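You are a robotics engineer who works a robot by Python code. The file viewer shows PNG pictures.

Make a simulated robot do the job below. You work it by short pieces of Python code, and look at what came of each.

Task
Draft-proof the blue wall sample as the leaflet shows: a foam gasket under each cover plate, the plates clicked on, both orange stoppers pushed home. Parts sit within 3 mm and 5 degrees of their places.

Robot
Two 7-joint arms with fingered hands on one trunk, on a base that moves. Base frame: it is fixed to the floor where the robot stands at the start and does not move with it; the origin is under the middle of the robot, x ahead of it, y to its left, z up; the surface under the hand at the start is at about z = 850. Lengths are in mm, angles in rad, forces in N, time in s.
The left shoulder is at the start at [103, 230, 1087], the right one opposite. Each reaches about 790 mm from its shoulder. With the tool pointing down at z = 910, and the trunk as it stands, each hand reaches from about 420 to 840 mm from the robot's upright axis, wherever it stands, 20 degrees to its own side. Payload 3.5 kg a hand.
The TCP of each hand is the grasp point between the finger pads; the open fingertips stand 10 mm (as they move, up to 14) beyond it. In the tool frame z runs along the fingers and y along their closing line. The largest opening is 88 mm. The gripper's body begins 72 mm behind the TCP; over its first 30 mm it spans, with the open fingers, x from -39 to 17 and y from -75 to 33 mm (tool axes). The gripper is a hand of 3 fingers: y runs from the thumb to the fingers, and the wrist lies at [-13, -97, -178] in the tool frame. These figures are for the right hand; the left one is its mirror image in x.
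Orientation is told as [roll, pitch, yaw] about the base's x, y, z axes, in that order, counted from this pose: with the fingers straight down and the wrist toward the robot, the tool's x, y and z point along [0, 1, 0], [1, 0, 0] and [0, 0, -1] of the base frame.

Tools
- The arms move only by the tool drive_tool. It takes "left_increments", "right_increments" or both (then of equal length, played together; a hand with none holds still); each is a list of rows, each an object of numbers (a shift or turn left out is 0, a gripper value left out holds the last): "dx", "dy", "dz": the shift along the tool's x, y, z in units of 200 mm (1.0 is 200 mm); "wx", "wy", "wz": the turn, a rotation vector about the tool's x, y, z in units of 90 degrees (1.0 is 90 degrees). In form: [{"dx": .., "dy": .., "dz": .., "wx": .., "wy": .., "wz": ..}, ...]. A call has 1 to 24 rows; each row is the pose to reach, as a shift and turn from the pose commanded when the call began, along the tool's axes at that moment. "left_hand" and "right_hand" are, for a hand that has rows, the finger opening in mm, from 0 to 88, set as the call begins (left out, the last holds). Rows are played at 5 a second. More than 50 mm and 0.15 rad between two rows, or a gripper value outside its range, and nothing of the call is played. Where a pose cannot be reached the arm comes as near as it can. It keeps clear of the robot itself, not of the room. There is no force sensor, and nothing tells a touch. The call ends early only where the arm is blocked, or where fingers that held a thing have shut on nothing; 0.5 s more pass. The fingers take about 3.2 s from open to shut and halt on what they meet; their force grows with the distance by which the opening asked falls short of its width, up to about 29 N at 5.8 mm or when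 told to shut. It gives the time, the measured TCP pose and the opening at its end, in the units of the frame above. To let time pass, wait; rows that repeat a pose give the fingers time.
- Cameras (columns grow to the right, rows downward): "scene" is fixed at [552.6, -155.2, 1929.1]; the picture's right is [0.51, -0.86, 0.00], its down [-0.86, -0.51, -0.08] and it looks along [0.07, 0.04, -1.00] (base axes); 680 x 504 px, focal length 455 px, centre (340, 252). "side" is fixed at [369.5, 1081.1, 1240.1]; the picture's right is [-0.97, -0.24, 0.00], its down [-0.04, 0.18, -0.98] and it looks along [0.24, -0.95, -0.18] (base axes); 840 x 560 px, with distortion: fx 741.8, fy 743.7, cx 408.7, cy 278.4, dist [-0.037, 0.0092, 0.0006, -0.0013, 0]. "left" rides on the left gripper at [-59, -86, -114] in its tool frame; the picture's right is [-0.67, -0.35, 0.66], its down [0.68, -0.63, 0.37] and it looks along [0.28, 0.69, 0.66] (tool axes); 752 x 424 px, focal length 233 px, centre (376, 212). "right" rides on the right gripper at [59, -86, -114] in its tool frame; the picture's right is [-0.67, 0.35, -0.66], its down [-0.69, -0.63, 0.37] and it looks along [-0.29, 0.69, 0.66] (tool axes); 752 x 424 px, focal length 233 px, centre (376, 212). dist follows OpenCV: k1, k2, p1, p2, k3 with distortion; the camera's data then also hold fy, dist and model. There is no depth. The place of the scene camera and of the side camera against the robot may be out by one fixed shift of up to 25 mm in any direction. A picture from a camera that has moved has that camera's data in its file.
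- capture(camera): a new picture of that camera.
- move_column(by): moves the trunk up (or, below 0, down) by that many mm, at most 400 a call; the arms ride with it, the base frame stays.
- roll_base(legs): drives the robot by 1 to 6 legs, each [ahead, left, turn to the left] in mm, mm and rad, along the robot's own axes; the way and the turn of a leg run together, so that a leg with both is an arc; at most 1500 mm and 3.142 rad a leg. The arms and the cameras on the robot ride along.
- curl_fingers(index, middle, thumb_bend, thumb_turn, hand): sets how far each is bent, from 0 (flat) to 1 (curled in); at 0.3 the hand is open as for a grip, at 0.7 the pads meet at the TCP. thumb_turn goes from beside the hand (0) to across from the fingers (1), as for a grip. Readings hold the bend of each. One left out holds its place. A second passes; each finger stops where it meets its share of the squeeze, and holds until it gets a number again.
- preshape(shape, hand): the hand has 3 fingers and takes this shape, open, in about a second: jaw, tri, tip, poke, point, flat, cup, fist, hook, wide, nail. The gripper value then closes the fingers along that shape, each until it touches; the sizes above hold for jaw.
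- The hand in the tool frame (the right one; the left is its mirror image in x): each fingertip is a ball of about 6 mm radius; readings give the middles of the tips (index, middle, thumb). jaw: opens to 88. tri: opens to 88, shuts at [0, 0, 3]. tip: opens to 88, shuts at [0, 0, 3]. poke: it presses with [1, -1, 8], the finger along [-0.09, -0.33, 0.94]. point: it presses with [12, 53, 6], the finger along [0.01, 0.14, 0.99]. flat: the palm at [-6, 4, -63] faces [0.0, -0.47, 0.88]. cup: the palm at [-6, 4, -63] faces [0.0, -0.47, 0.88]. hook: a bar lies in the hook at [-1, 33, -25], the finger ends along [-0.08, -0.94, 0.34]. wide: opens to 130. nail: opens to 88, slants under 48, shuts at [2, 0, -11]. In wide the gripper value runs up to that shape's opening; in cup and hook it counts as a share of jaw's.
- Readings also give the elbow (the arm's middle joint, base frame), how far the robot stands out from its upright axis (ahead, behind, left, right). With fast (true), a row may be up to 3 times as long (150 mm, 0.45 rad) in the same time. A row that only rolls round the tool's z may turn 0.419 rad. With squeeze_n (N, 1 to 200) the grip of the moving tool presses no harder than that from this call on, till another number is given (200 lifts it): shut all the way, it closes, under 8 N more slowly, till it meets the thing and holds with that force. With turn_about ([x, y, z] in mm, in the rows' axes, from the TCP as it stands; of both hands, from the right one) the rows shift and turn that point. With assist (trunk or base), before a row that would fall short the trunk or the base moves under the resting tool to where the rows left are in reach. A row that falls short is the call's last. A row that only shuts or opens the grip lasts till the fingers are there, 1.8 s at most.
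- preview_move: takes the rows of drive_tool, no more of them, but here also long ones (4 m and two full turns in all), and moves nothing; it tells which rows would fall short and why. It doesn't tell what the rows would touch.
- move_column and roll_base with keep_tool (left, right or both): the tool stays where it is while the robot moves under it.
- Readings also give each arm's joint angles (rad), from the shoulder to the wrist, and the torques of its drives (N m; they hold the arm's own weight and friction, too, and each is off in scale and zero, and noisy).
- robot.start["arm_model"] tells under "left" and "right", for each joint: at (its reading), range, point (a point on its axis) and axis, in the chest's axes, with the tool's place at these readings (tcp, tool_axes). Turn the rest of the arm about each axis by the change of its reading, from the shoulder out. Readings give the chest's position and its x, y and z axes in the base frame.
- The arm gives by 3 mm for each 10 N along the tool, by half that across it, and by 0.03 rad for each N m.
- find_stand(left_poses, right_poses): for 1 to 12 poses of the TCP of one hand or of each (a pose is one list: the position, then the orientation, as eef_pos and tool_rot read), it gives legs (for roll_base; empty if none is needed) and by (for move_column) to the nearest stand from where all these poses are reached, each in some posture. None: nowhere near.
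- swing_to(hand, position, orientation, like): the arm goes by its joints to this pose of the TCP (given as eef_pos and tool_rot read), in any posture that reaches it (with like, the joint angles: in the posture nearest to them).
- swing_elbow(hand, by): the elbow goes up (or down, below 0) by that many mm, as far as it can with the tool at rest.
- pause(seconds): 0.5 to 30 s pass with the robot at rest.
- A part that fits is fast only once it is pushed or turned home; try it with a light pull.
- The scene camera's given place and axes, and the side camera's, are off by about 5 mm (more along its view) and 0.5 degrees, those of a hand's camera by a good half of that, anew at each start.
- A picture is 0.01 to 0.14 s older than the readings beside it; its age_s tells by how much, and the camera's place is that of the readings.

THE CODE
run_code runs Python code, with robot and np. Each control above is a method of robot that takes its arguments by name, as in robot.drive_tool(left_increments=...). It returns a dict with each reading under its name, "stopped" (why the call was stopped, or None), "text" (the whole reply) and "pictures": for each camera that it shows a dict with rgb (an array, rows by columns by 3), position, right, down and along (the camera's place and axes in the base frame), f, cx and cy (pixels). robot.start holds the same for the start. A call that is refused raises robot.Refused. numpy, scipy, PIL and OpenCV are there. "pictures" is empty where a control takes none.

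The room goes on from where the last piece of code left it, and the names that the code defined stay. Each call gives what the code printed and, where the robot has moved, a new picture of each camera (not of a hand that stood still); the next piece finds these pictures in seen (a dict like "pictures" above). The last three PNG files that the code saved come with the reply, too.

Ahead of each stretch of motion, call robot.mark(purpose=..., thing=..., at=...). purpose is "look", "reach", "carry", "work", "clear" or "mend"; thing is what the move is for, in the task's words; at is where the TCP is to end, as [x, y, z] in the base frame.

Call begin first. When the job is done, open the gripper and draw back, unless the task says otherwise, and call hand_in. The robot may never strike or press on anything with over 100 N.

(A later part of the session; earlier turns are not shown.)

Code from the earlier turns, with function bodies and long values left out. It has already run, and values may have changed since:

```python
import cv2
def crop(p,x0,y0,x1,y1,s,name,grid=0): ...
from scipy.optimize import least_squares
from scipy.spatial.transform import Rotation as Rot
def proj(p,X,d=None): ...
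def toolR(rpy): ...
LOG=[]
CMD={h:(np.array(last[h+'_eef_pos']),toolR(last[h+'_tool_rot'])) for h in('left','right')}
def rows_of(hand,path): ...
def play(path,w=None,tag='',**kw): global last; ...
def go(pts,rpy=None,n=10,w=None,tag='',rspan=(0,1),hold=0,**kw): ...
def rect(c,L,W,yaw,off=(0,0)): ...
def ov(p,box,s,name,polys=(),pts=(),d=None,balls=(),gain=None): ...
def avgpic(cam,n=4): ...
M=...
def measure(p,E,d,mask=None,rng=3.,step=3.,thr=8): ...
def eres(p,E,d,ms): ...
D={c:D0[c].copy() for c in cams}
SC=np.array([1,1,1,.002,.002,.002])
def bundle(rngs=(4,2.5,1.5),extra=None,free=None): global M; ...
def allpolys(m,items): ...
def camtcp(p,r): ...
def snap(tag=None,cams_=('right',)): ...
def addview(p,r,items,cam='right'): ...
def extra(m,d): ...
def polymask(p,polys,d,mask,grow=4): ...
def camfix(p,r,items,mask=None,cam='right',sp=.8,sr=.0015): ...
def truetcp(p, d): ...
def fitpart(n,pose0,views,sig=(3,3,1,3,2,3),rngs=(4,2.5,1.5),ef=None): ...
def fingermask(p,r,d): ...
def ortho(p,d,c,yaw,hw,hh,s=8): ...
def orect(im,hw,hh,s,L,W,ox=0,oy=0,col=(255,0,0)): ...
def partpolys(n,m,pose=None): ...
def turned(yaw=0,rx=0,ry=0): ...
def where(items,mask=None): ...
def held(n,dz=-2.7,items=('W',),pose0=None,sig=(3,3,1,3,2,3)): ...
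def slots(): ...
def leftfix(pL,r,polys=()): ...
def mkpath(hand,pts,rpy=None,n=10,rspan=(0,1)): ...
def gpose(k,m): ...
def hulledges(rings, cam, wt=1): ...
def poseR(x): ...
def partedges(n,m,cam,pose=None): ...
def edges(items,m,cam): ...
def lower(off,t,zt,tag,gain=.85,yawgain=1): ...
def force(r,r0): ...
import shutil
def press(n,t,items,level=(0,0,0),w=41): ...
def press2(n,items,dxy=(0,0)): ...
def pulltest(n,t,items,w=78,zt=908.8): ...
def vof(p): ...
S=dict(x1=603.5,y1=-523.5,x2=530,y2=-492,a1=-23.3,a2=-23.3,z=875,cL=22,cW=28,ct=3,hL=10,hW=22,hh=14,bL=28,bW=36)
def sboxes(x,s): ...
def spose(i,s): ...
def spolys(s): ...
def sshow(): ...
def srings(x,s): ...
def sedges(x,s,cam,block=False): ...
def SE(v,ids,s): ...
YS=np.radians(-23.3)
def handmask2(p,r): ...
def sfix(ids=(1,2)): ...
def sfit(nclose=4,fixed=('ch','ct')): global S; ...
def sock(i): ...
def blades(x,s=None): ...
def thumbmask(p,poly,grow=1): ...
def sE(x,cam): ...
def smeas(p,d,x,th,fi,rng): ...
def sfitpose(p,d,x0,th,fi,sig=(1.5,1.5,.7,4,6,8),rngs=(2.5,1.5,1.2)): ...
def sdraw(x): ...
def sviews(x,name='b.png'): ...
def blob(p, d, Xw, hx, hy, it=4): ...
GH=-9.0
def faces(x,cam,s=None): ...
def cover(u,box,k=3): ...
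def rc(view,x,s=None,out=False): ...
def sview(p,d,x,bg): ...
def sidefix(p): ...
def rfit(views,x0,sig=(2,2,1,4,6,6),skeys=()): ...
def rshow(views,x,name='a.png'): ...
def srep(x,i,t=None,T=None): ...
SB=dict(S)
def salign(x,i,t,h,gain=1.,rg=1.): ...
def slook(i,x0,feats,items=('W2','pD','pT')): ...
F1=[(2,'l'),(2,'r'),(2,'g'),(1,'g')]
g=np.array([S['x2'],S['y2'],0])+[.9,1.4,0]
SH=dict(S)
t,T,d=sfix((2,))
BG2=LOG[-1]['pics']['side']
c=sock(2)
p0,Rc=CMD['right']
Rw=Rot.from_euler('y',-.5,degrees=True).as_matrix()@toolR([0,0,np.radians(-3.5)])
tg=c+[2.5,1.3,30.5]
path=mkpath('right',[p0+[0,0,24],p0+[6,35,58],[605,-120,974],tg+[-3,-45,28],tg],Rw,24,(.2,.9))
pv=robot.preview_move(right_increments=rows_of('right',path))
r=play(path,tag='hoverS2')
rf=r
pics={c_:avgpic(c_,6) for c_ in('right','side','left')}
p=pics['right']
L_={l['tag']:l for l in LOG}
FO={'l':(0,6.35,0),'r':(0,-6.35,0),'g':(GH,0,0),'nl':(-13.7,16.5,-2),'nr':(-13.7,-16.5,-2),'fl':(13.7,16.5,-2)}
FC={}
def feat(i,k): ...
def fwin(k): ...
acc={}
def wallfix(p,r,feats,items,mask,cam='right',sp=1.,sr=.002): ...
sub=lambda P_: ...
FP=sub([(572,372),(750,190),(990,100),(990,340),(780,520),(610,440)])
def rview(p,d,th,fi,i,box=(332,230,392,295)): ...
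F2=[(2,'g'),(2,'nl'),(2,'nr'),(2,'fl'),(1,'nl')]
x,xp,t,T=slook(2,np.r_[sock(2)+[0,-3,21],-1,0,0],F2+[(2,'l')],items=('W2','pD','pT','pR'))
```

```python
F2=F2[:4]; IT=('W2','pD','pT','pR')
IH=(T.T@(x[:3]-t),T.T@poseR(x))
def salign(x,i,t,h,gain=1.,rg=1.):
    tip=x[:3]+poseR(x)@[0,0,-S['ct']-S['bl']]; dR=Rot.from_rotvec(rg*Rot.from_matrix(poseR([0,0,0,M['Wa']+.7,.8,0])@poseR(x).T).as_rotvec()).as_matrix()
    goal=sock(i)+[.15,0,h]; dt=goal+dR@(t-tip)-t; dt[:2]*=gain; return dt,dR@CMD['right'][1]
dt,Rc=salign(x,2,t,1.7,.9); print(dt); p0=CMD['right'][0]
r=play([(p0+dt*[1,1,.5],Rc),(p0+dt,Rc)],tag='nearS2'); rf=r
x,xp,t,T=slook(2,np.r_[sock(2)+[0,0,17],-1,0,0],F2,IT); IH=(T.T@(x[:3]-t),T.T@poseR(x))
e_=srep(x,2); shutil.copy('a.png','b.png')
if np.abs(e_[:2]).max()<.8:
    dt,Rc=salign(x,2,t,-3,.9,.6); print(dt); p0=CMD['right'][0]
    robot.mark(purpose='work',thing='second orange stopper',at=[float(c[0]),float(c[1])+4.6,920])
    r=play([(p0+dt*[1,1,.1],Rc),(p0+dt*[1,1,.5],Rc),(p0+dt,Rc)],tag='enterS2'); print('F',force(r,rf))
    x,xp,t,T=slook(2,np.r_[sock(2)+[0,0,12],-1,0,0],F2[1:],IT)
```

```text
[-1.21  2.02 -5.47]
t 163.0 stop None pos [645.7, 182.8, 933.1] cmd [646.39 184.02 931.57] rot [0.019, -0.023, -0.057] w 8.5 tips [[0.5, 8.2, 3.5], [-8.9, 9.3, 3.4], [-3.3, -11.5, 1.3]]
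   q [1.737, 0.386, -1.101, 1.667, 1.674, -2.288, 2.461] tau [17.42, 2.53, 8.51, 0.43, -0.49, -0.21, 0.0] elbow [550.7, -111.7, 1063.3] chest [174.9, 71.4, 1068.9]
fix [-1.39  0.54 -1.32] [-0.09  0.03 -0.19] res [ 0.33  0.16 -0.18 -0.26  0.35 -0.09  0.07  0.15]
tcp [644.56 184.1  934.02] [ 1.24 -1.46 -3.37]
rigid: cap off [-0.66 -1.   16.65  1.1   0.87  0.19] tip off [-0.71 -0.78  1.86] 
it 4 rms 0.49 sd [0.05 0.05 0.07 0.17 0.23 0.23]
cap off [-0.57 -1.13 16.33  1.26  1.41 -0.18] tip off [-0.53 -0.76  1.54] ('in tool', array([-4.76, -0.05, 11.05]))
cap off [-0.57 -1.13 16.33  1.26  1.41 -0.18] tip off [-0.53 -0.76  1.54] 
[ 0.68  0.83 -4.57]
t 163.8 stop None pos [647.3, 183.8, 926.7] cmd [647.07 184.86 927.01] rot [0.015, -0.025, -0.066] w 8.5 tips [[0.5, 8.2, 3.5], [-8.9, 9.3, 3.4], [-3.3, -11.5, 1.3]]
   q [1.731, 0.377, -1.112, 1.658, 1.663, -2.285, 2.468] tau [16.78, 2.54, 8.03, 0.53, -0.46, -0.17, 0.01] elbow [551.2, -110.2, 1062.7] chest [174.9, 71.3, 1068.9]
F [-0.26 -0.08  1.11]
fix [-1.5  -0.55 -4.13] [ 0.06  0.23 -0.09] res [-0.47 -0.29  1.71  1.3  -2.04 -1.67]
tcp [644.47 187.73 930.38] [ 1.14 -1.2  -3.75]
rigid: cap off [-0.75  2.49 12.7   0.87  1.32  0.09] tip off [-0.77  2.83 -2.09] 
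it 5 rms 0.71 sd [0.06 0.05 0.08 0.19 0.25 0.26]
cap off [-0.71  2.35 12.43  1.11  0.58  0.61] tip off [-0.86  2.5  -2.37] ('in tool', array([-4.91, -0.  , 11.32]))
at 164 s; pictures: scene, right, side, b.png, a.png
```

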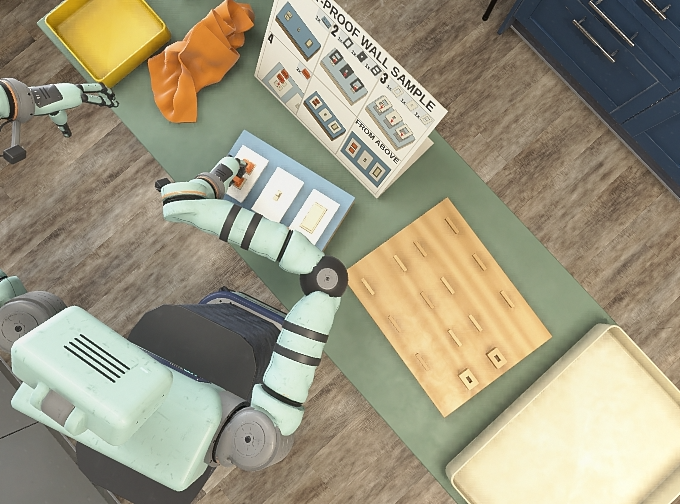

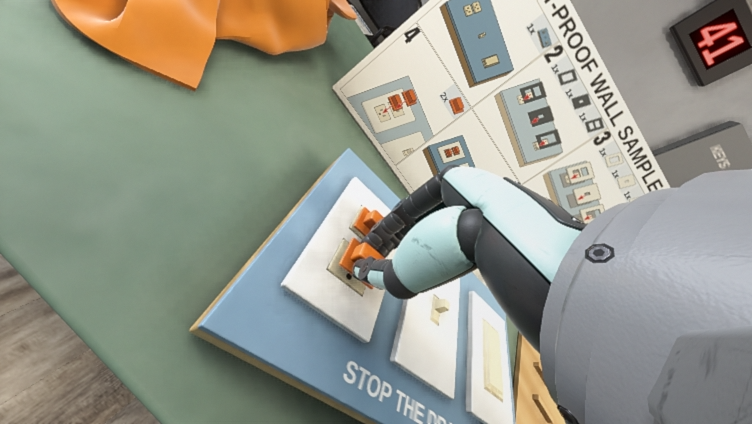

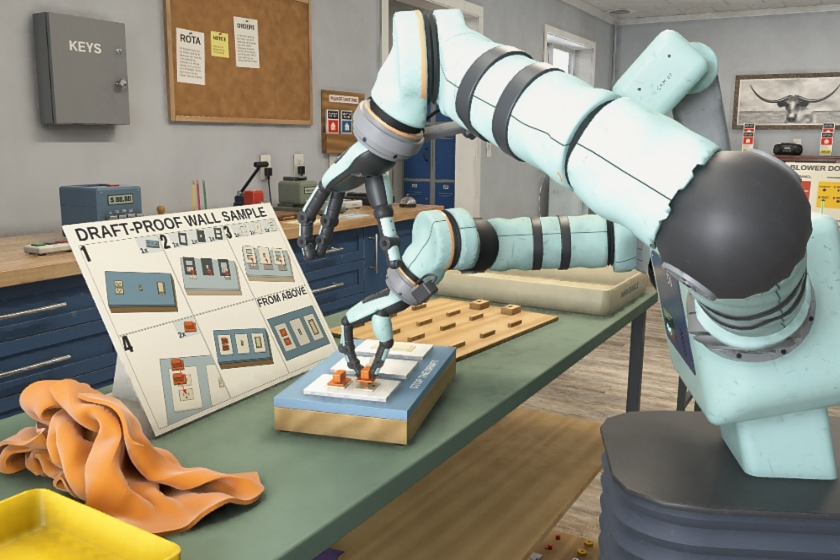

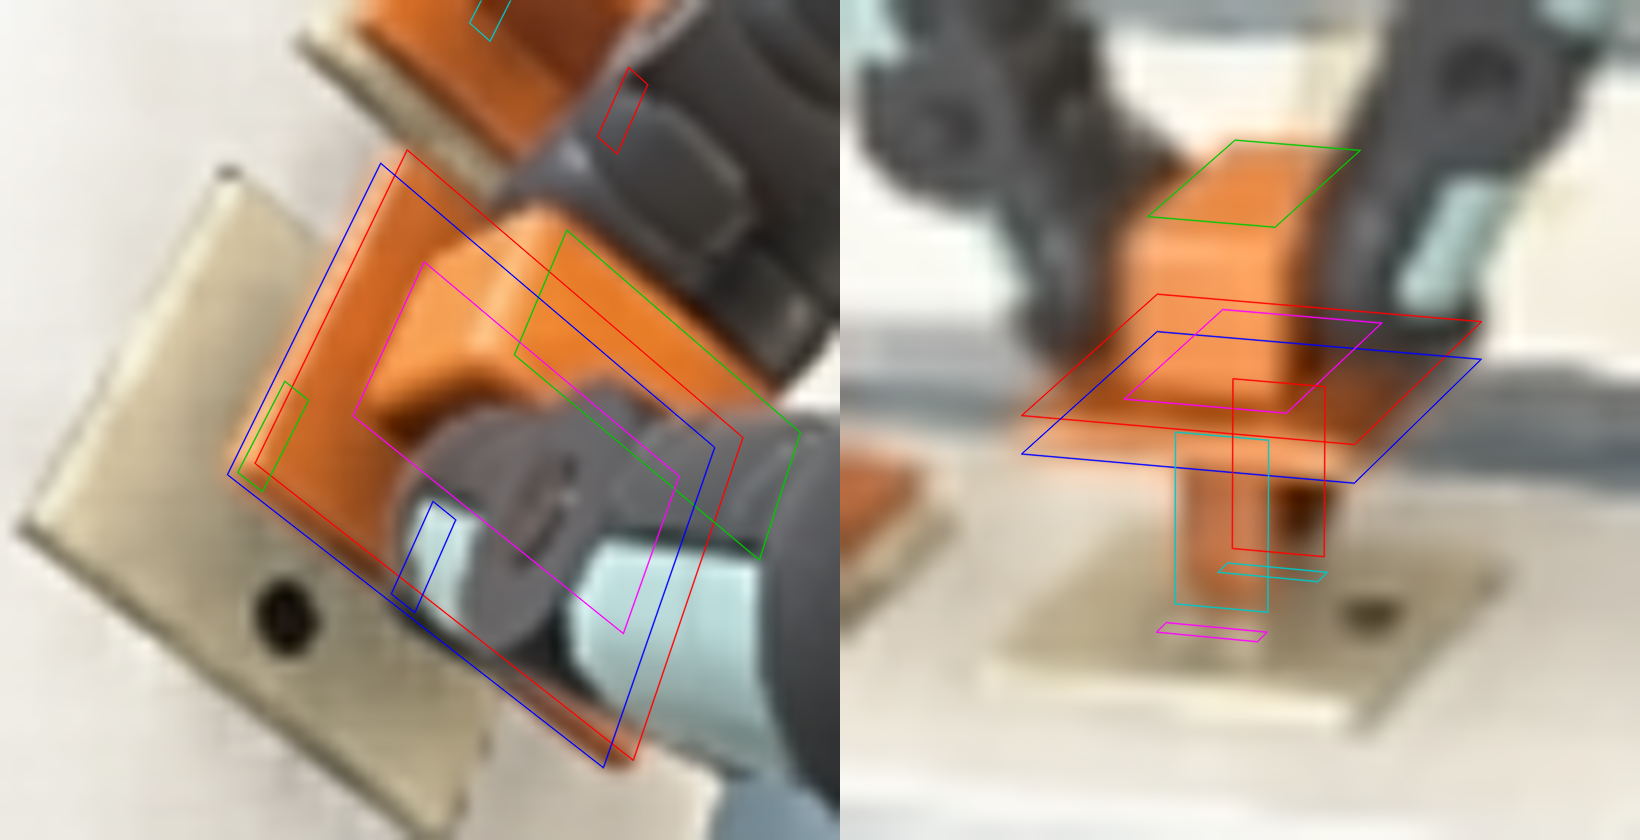

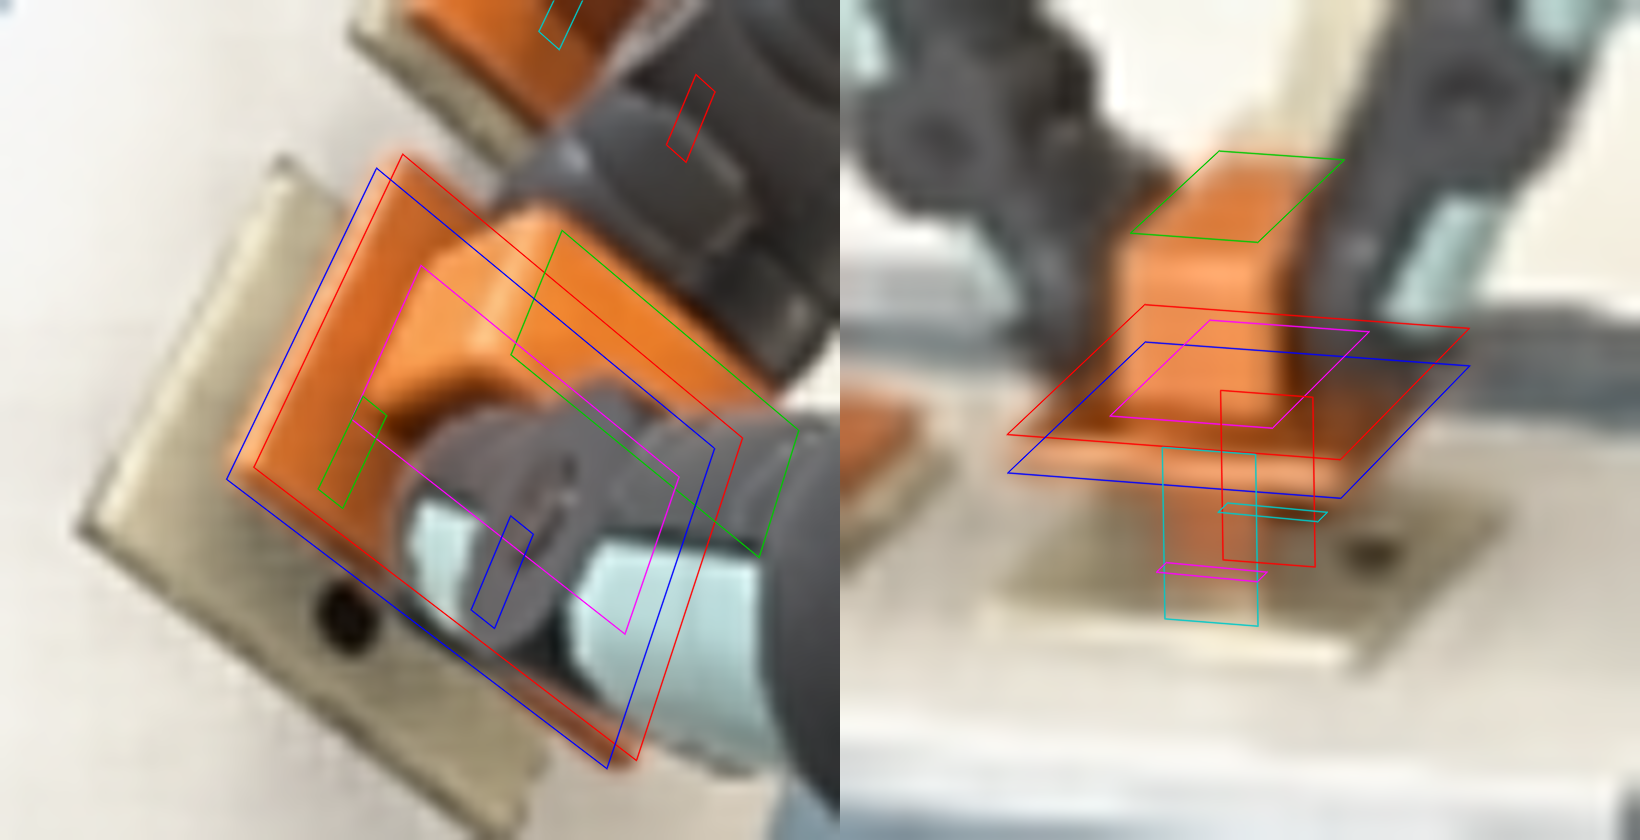

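```python
p0,Rc=CMD['right']
robot.mark(purpose='work',thing='second orange stopper',at=list(map(float,p0+np.array([-1.3,.2,-7]))))
r=play([(p0+np.array(v),Rc) for v in ([-.2,.1,-2.5],[-.3,.1,-5],[-.4,.2,-7.5],[-.7,.2,-10],[-1,.2,-12.5],[-1.3,.2,-15])],tag='pushS2')
print(force(r,rf))
print(r['text'][:1500])
crop(avgpic('side'),290,340,410,410,10,'a.png')
```

```text
t 165.3 stop None pos [646.6, 184.2, 918.7] cmd [645.77 185.06 912.01] rot [0.016, -0.032, -0.066] w 8.6 tips [[0.5, 8.2, 3.5], [-8.9, 9.3, 3.4], [-2.4, -11.2, 0.9]]
   q [1.712, 0.374, -1.122, 1.662, 1.628, -2.271, 2.464] tau [7.46, 0.04, -0.28, 0.46, 3.25, 0.61, -0.29] elbow [552.2, -111.4, 1052.3] chest [172.6, 70.6, 1067.6]
[ 7.53  8.7  21.63]
t: 165.3
left_eef_pos: [589.1, 400.8, 1115.0]
left_tool_rot: [0.0, -0.001, -0.397]
left_gripper_width: 87.9
left_shape: jaw
left_bend: [0.3, 0.3, 0.3, 0.97]
left_fingertips: [[-5.4, 48.8, 2.5], [9.3, 49.5, 2.6], [0.2, -49.8, 0.6]]
left_joint angles: [1.834, 1.716, -1.0, 1.897, 2.356, -1.573, 0.702]
left_joint torques: [8.27, 1.96, 5.26, -2.08, -0.06, 0.26, -0.1]
left_elbow: [277.8, 587.9, 1177.4]
right_eef_pos: [646.6, 184.2, 918.7]
right_tool_rot: [0.016, -0.032, -0.066]
right_gripper_width: 8.6
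right_shape: jaw
right_bend: [0.68, 0.68, 0.64, 1.0]
right_fingertips: [[0.5, 8.2, 3.5], [-8.9, 9.3, 3.4], [-2.4, -11.2, 0.9]]
right_joint angles: [1.712, 0.374, -1.122, 1.662, 1.628, -2.271, 2.464]
right_joint torques: [7.46, 0.04, -0.28, 0.46, 3.25, 0.61, -0.29]
right_elbow: [552.2, -111.4, 1052.3]
right joints allow a turn about the tool's z of: [0.698, -2.967]
trunk travel left (down, up): [-150.0, 304.0]
robot x, y, heading: [125.2, 66.4, 0.094]
stands out: [571.0, 263.0, 575.0, 302.0]
chest position: [172.6, 70.6, 1067.6]
chest axes: [[0.9658, 0.0871, -0.244], [-0.0902, 0.9959, -0.0016], [0.2429, 0.0236, 0.9698]]
at 165 s; pictures: scene, right, side, a.png
```

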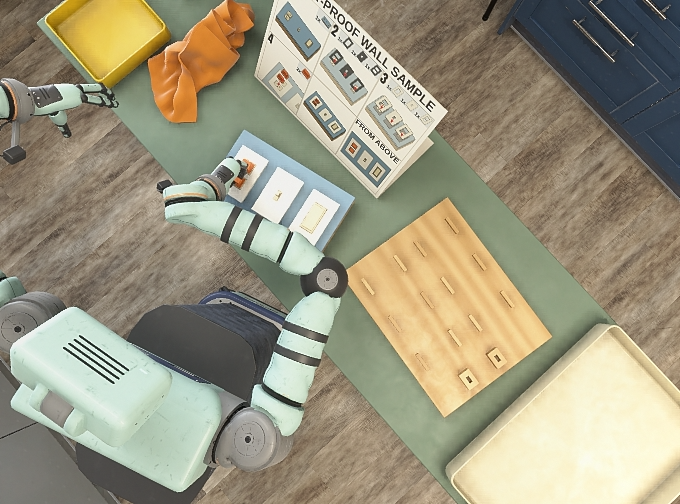

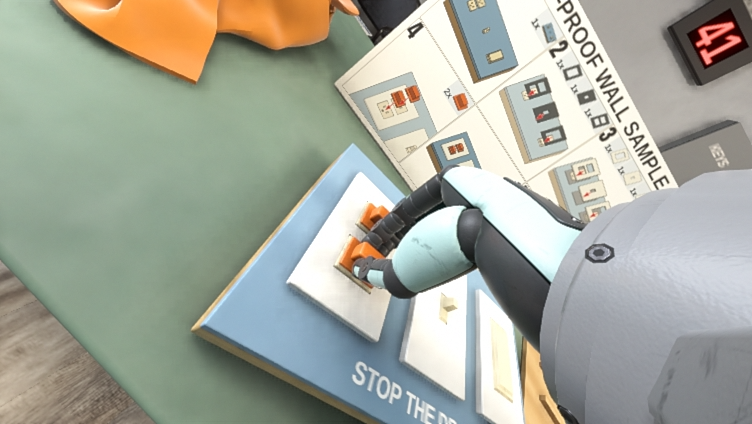

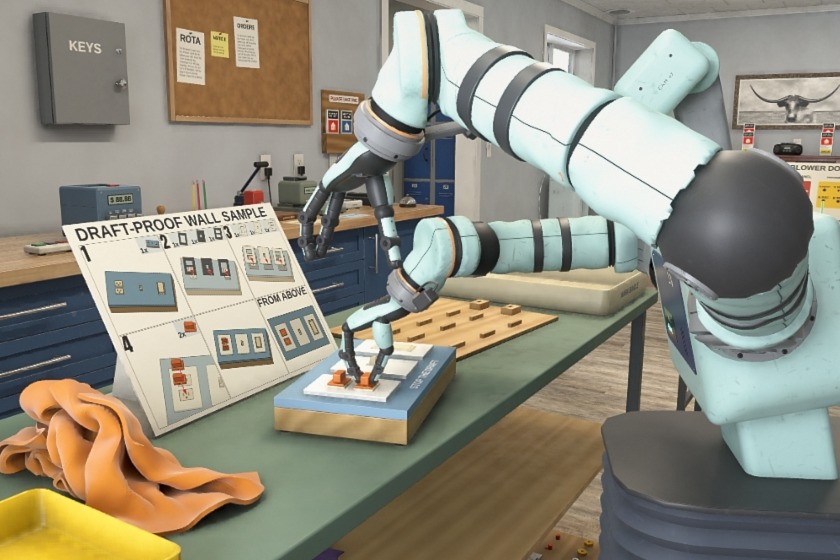

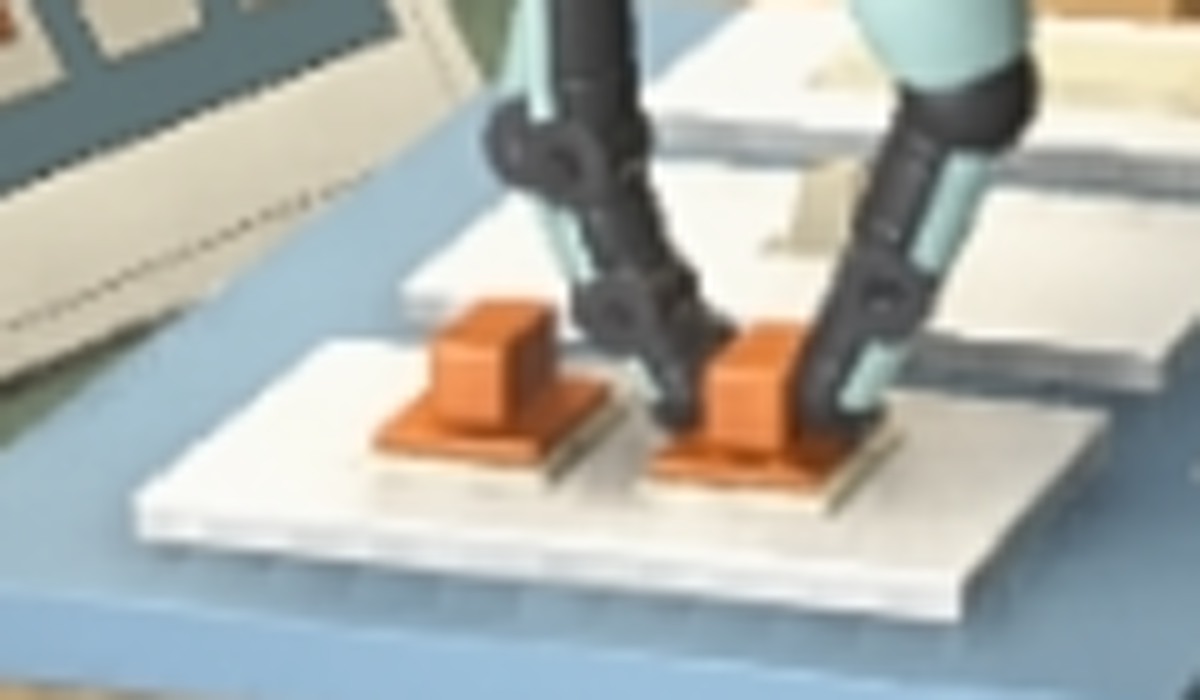

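```python
pp,Rc=CMD['right']
robot.mark(purpose='work',thing='second orange stopper',at=list(map(float,pp+np.array([.8,-.2,9.0]))))
r=play([(pp+np.array(v),Rc) for v in ([.3,0,3],[.6,-.1,6],[.8,-.2,8],[.8,-.2,9.0])],tag='pullS2')
print(force(r,rf))
crop(avgpic('side'),290,340,410,410,10,'a.png')
crop(avgpic('right'),300,180,420,300,7,'b.png')
```

```text
t 166.2 stop None pos [647.1, 184.2, 919.8] cmd [646.57 184.86 921.01] rot [0.014, -0.022, -0.066] w 8.2 tips [[0.5, 8.2, 3.5], [-8.9, 9.3, 3.4], [-2.2, -11.2, 2.3]]
   q [1.707, 0.368, -1.108, 1.658, 1.642, -2.29, 2.468] tau [20.47, 2.27, 10.3, 0.67, -0.89, -0.26, 0.06] elbow [550.7, -106.6, 1050.6] chest [174.2, 69.9, 1067.6]
[ 0.51 -1.42 -5.28]
at 166 s; pictures: scene, side, a.png, b.png
```

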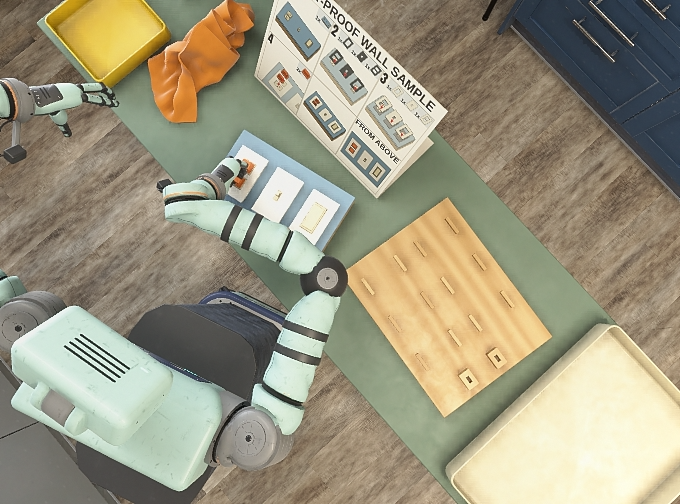

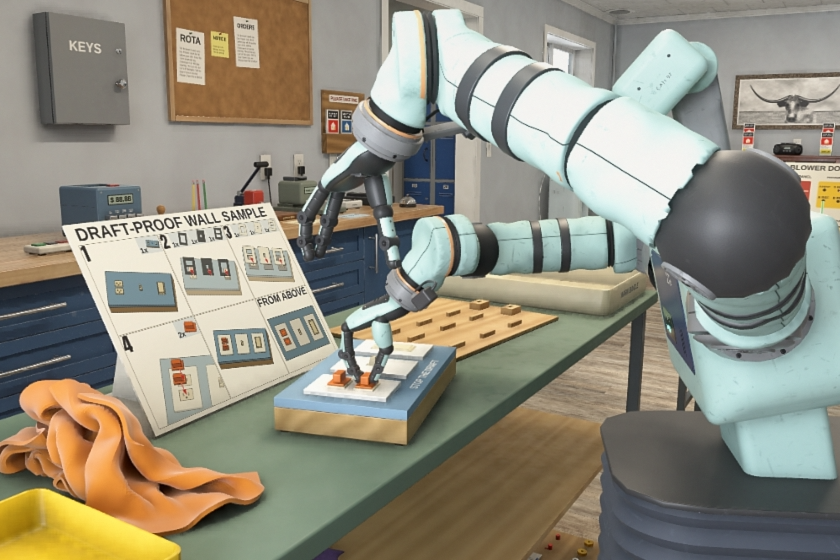

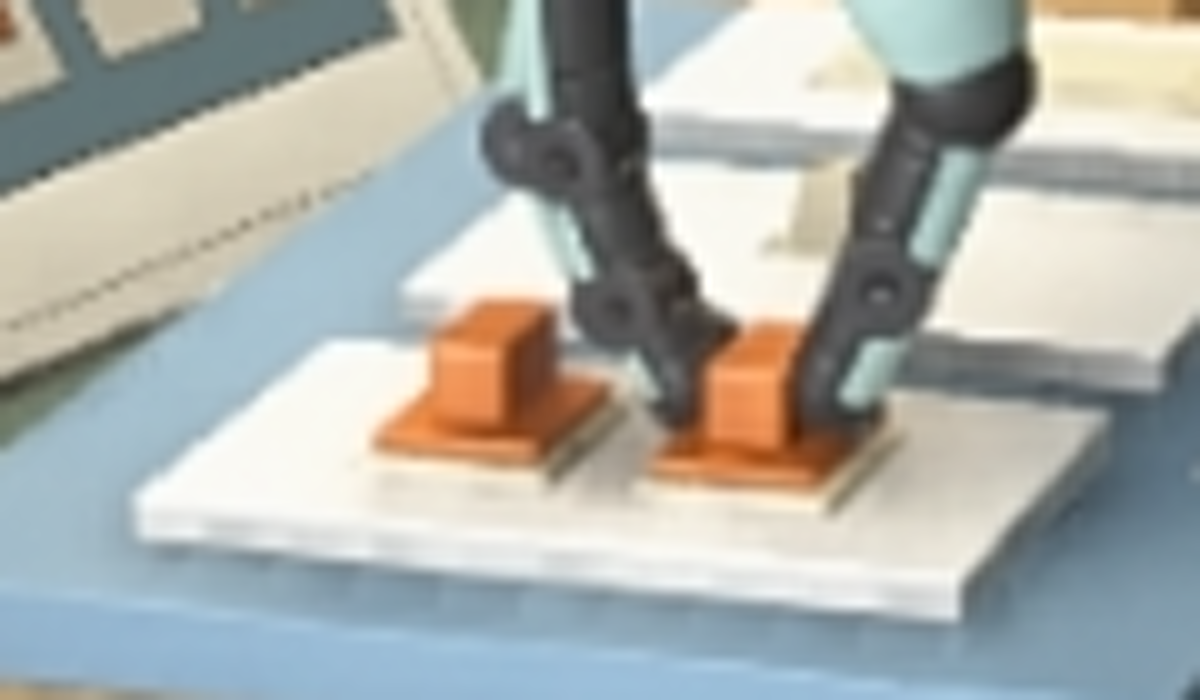

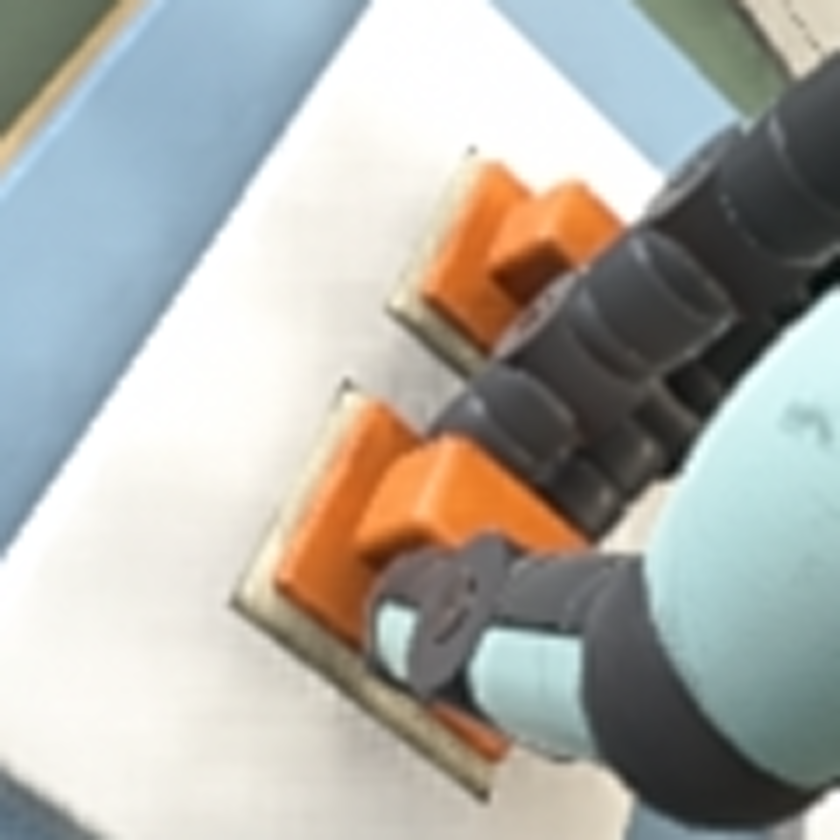

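```python
pp,Rc=CMD['right']
robot.mark(purpose='clear',thing='second orange stopper',at=list(map(float,pp+np.array([-2,0,34]))))
r=play([(pp+np.array(v),Rc) for v in ([0,0,-1.5],[0,0,-1.2],[0,0,0],[0,0,4],[-.5,0,12],[-1,0,23],[-2,0,34])],w=22,tag='relS2')
crop(avgpic('side'),290,340,410,410,10,'a.png')
crop(avgpic('right'),280,170,400,290,7,'b.png')
path=mkpath('right',[(625,150,1000),(580,-60,1040)],[0,0,0.094],12)
print(robot.preview_move(right_increments=rows_of('right',path))['text'][:600])
```

```text
t 168.0 stop None pos [645.1, 184.4, 955.7] cmd [644.57 184.86 955.01] rot [0.014, -0.024, -0.066] w 22.5 tips [[4.9, 16.6, 3.4], [-10.2, 16.7, 3.4], [-0.7, -17.9, 2.1]]
   q [1.792, 0.389, -1.093, 1.649, 1.751, -2.325, 2.487] tau [17.04, 2.82, 8.38, -0.22, -0.58, -0.16, -0.05] elbow [549.6, -108.6, 1080.6] chest [173.1, 71.2, 1068.1]
every row is in reach
right fingertips at the last pose, as now bent (base frame): [[596.0, -54.0, 1038.0], [598.0, -69.0, 1038.0], [562.0, -62.0, 1039.0]]
at 168 s; pictures: scene, right, side, a.png, b.png
```

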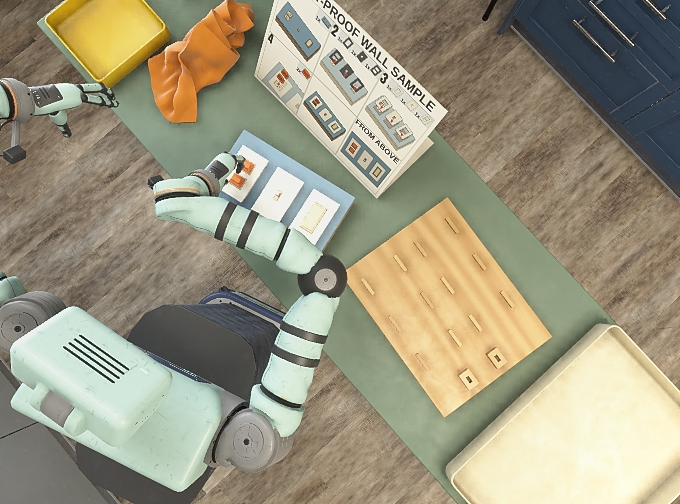

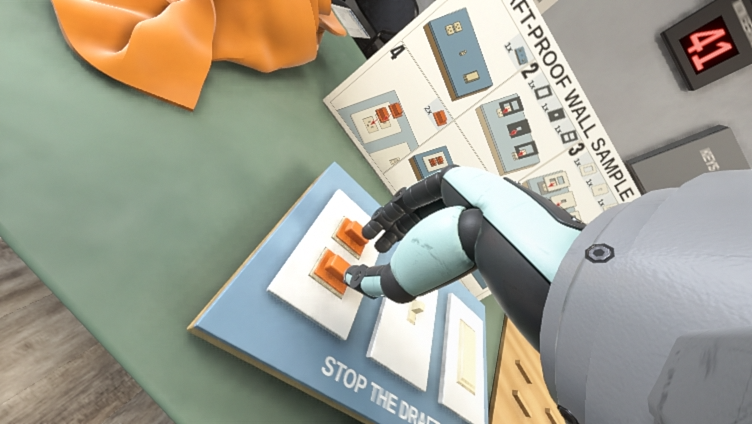

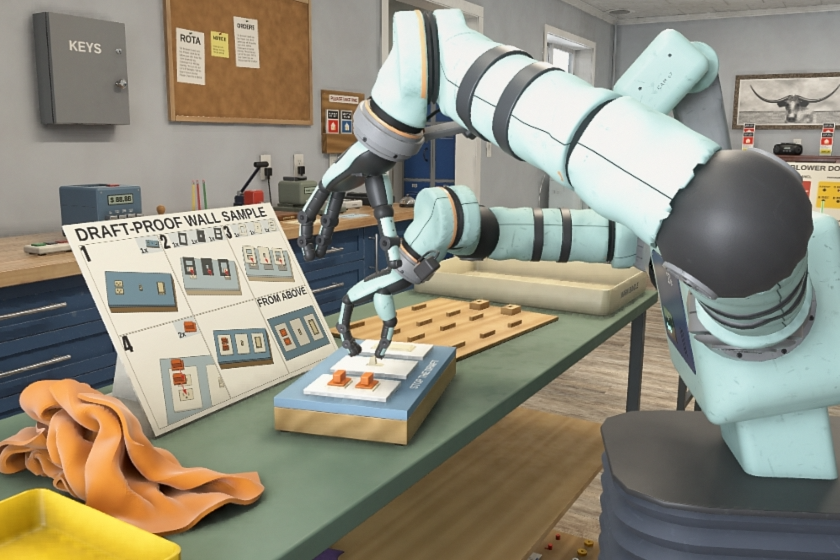

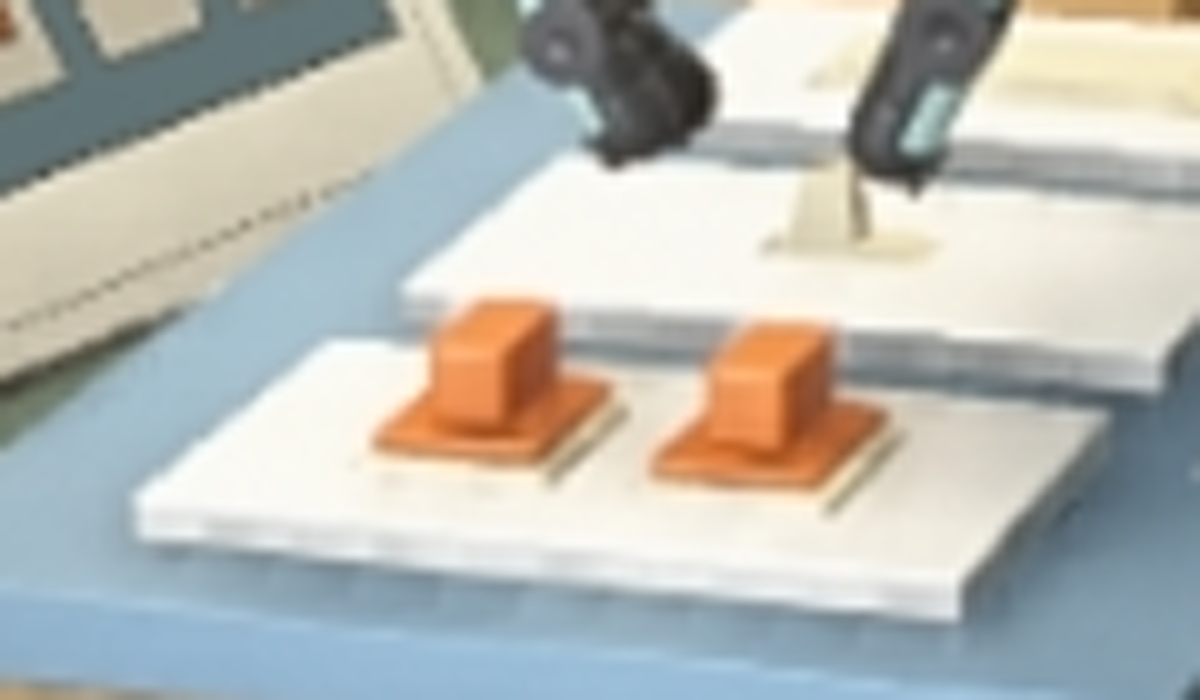

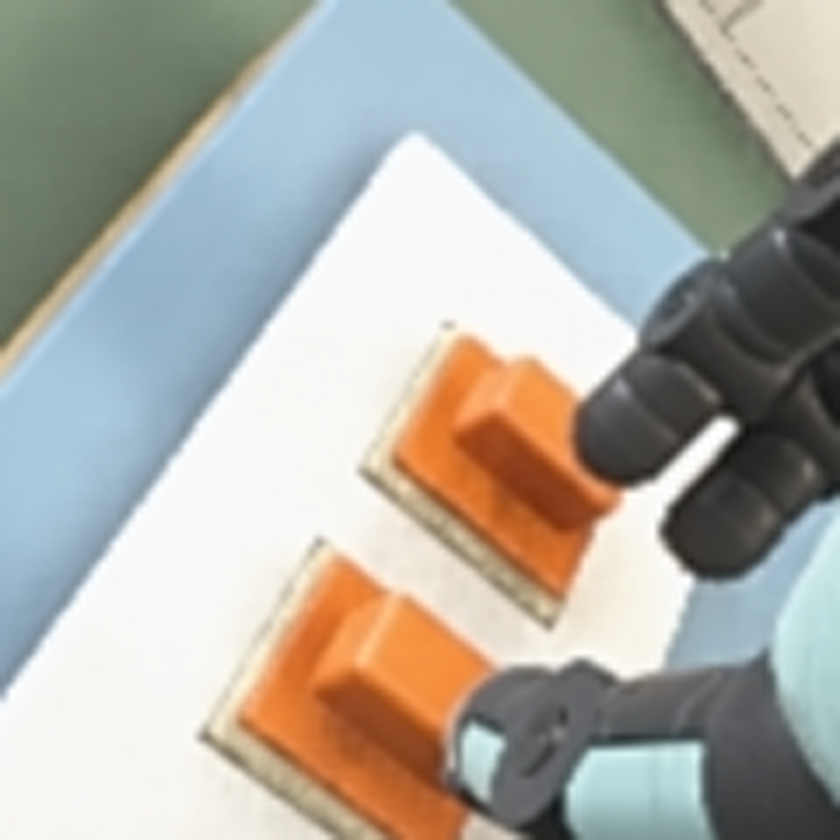

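```python
robot.mark(purpose='clear',thing='blue wall sample',at=[580,-60,1040])
r=go([(625,150,1000),(580,-60,1040)],[0,0,0.094],n=11,w=88,tag='back')
ps=avgpic('side'); pc=avgpic('scene')
crop(ps,265,325,465,450,6,'a.png')
crop(pc,205,115,400,265,6,'b.png')
crop(ps,60,195,345,440,4,'c.png')
```

```text
t 171.1 stop None pos [579.6, -61.0, 1042.1] cmd [ 580.  -60. 1040.] rot [-0.004, -0.003, 0.093] w 82.9 tips [[4.8, 49.4, 2.2], [-10.2, 48.4, 3.1], [-0.5, -49.3, 1.2]]
   q [1.616, 1.243, -0.672, 2.344, 2.222, -2.288, 2.217] tau [12.41, 1.98, 6.08, -1.78, -0.54, -0.14, -0.01] elbow [479.5, -353.4, 1125.6] chest [172.6, 69.5, 1067.9]
at 171 s; pictures: scene, right, side, a.png, b.png, c.png
```

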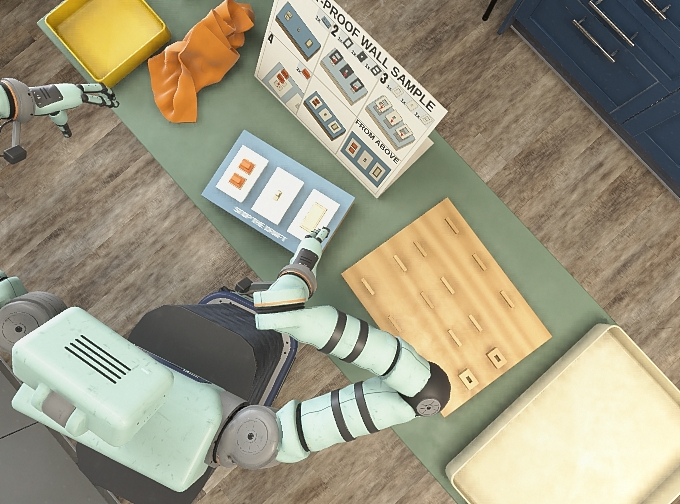

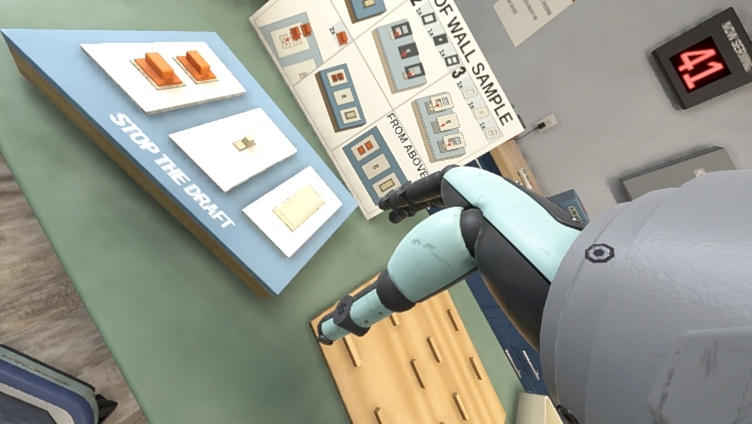

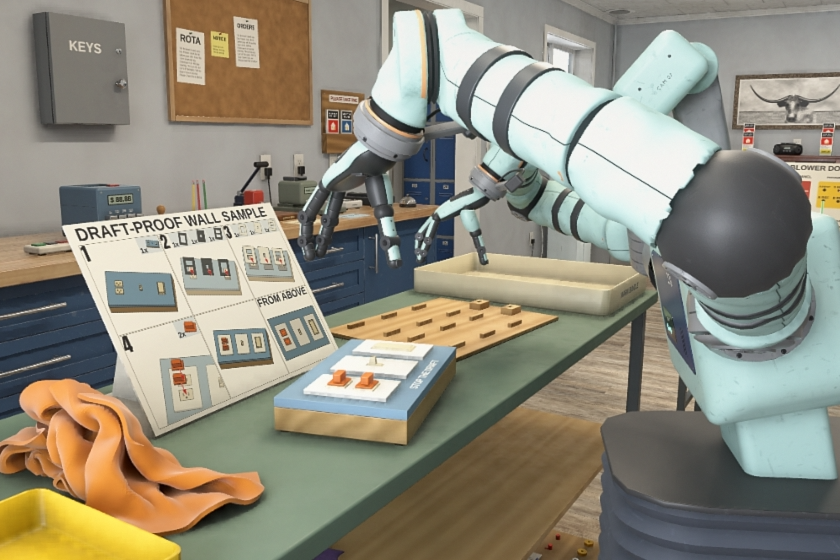

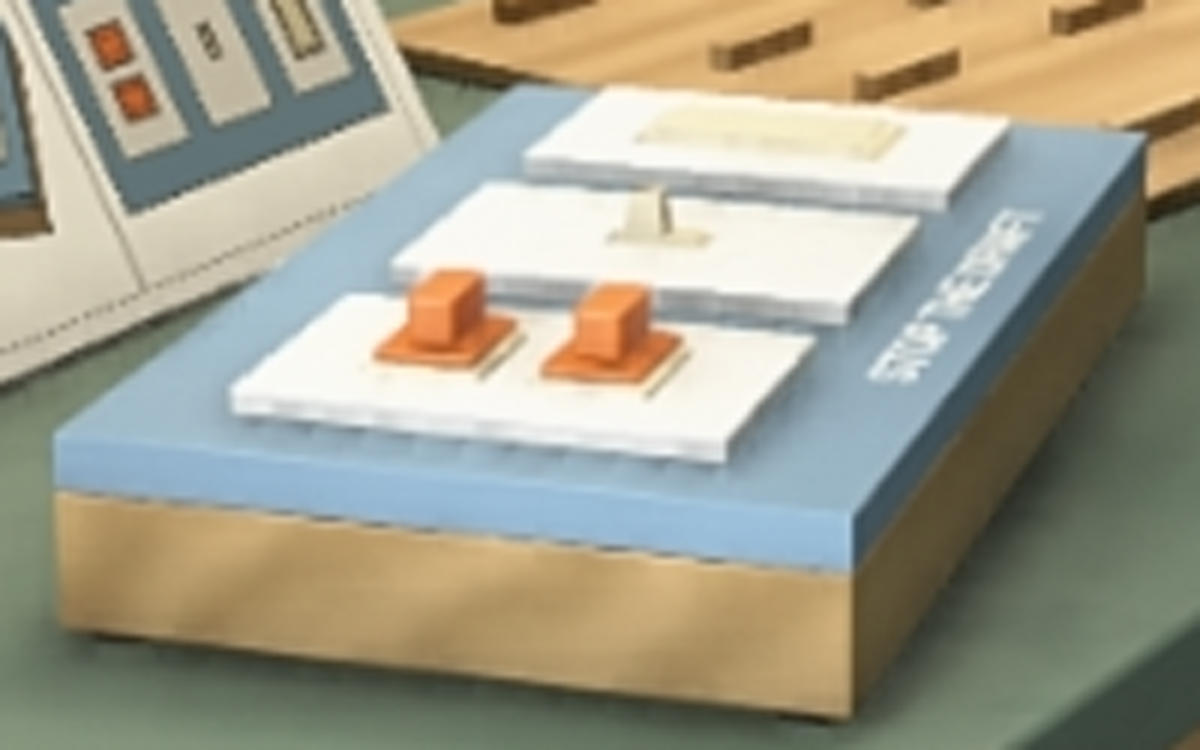

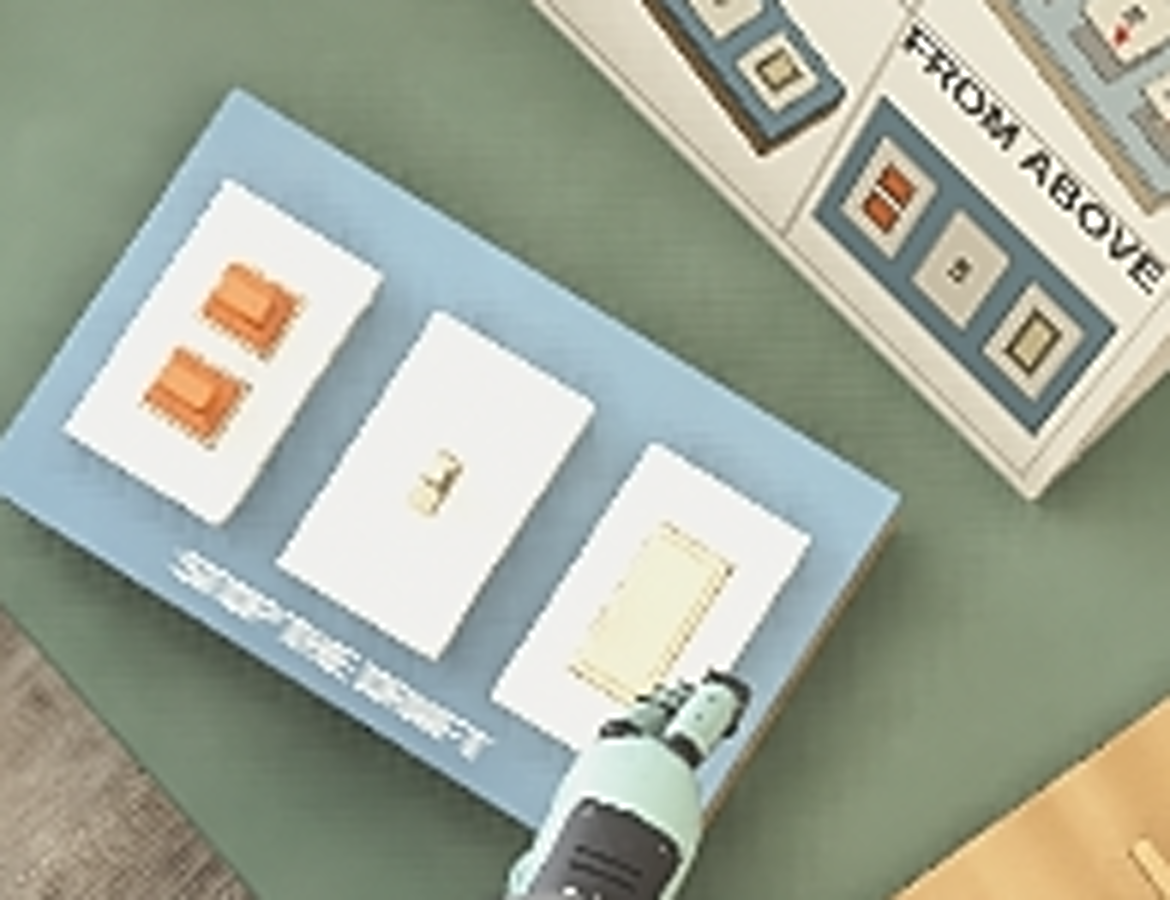

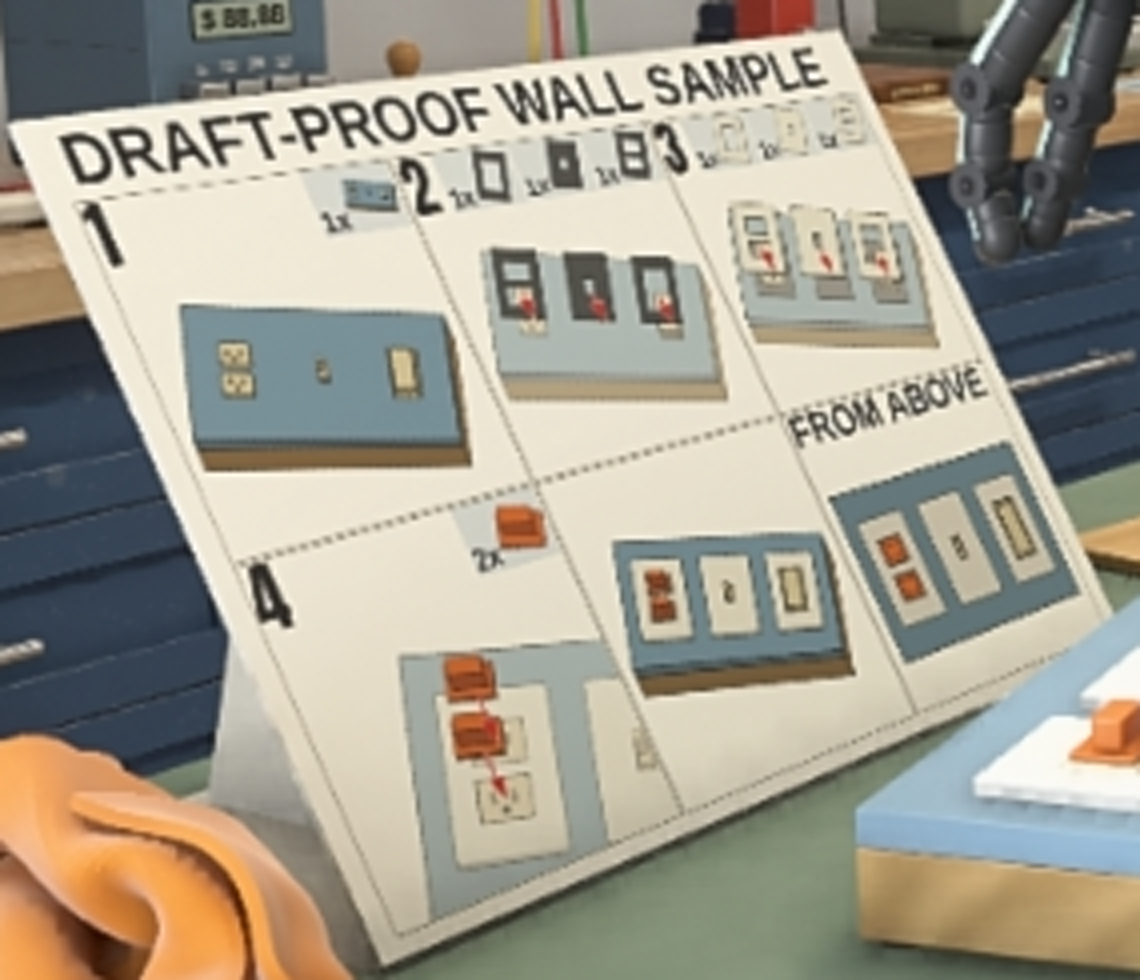

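```python
from PIL import Image
a=np.array(robot.start['pictures']['scene']['rgb']).astype(float); b=np.array(pc['rgb']).astype(float)
d=np.clip(np.abs(a-b)*3,0,255)
Image.fromarray(np.hstack([a,d]).astype(np.uint8)).save('a.png')
crop(avgpic('right'),60,20,360,290,4,'b.png')
```

```text
at 171 s; pictures: a.png, b.png
```

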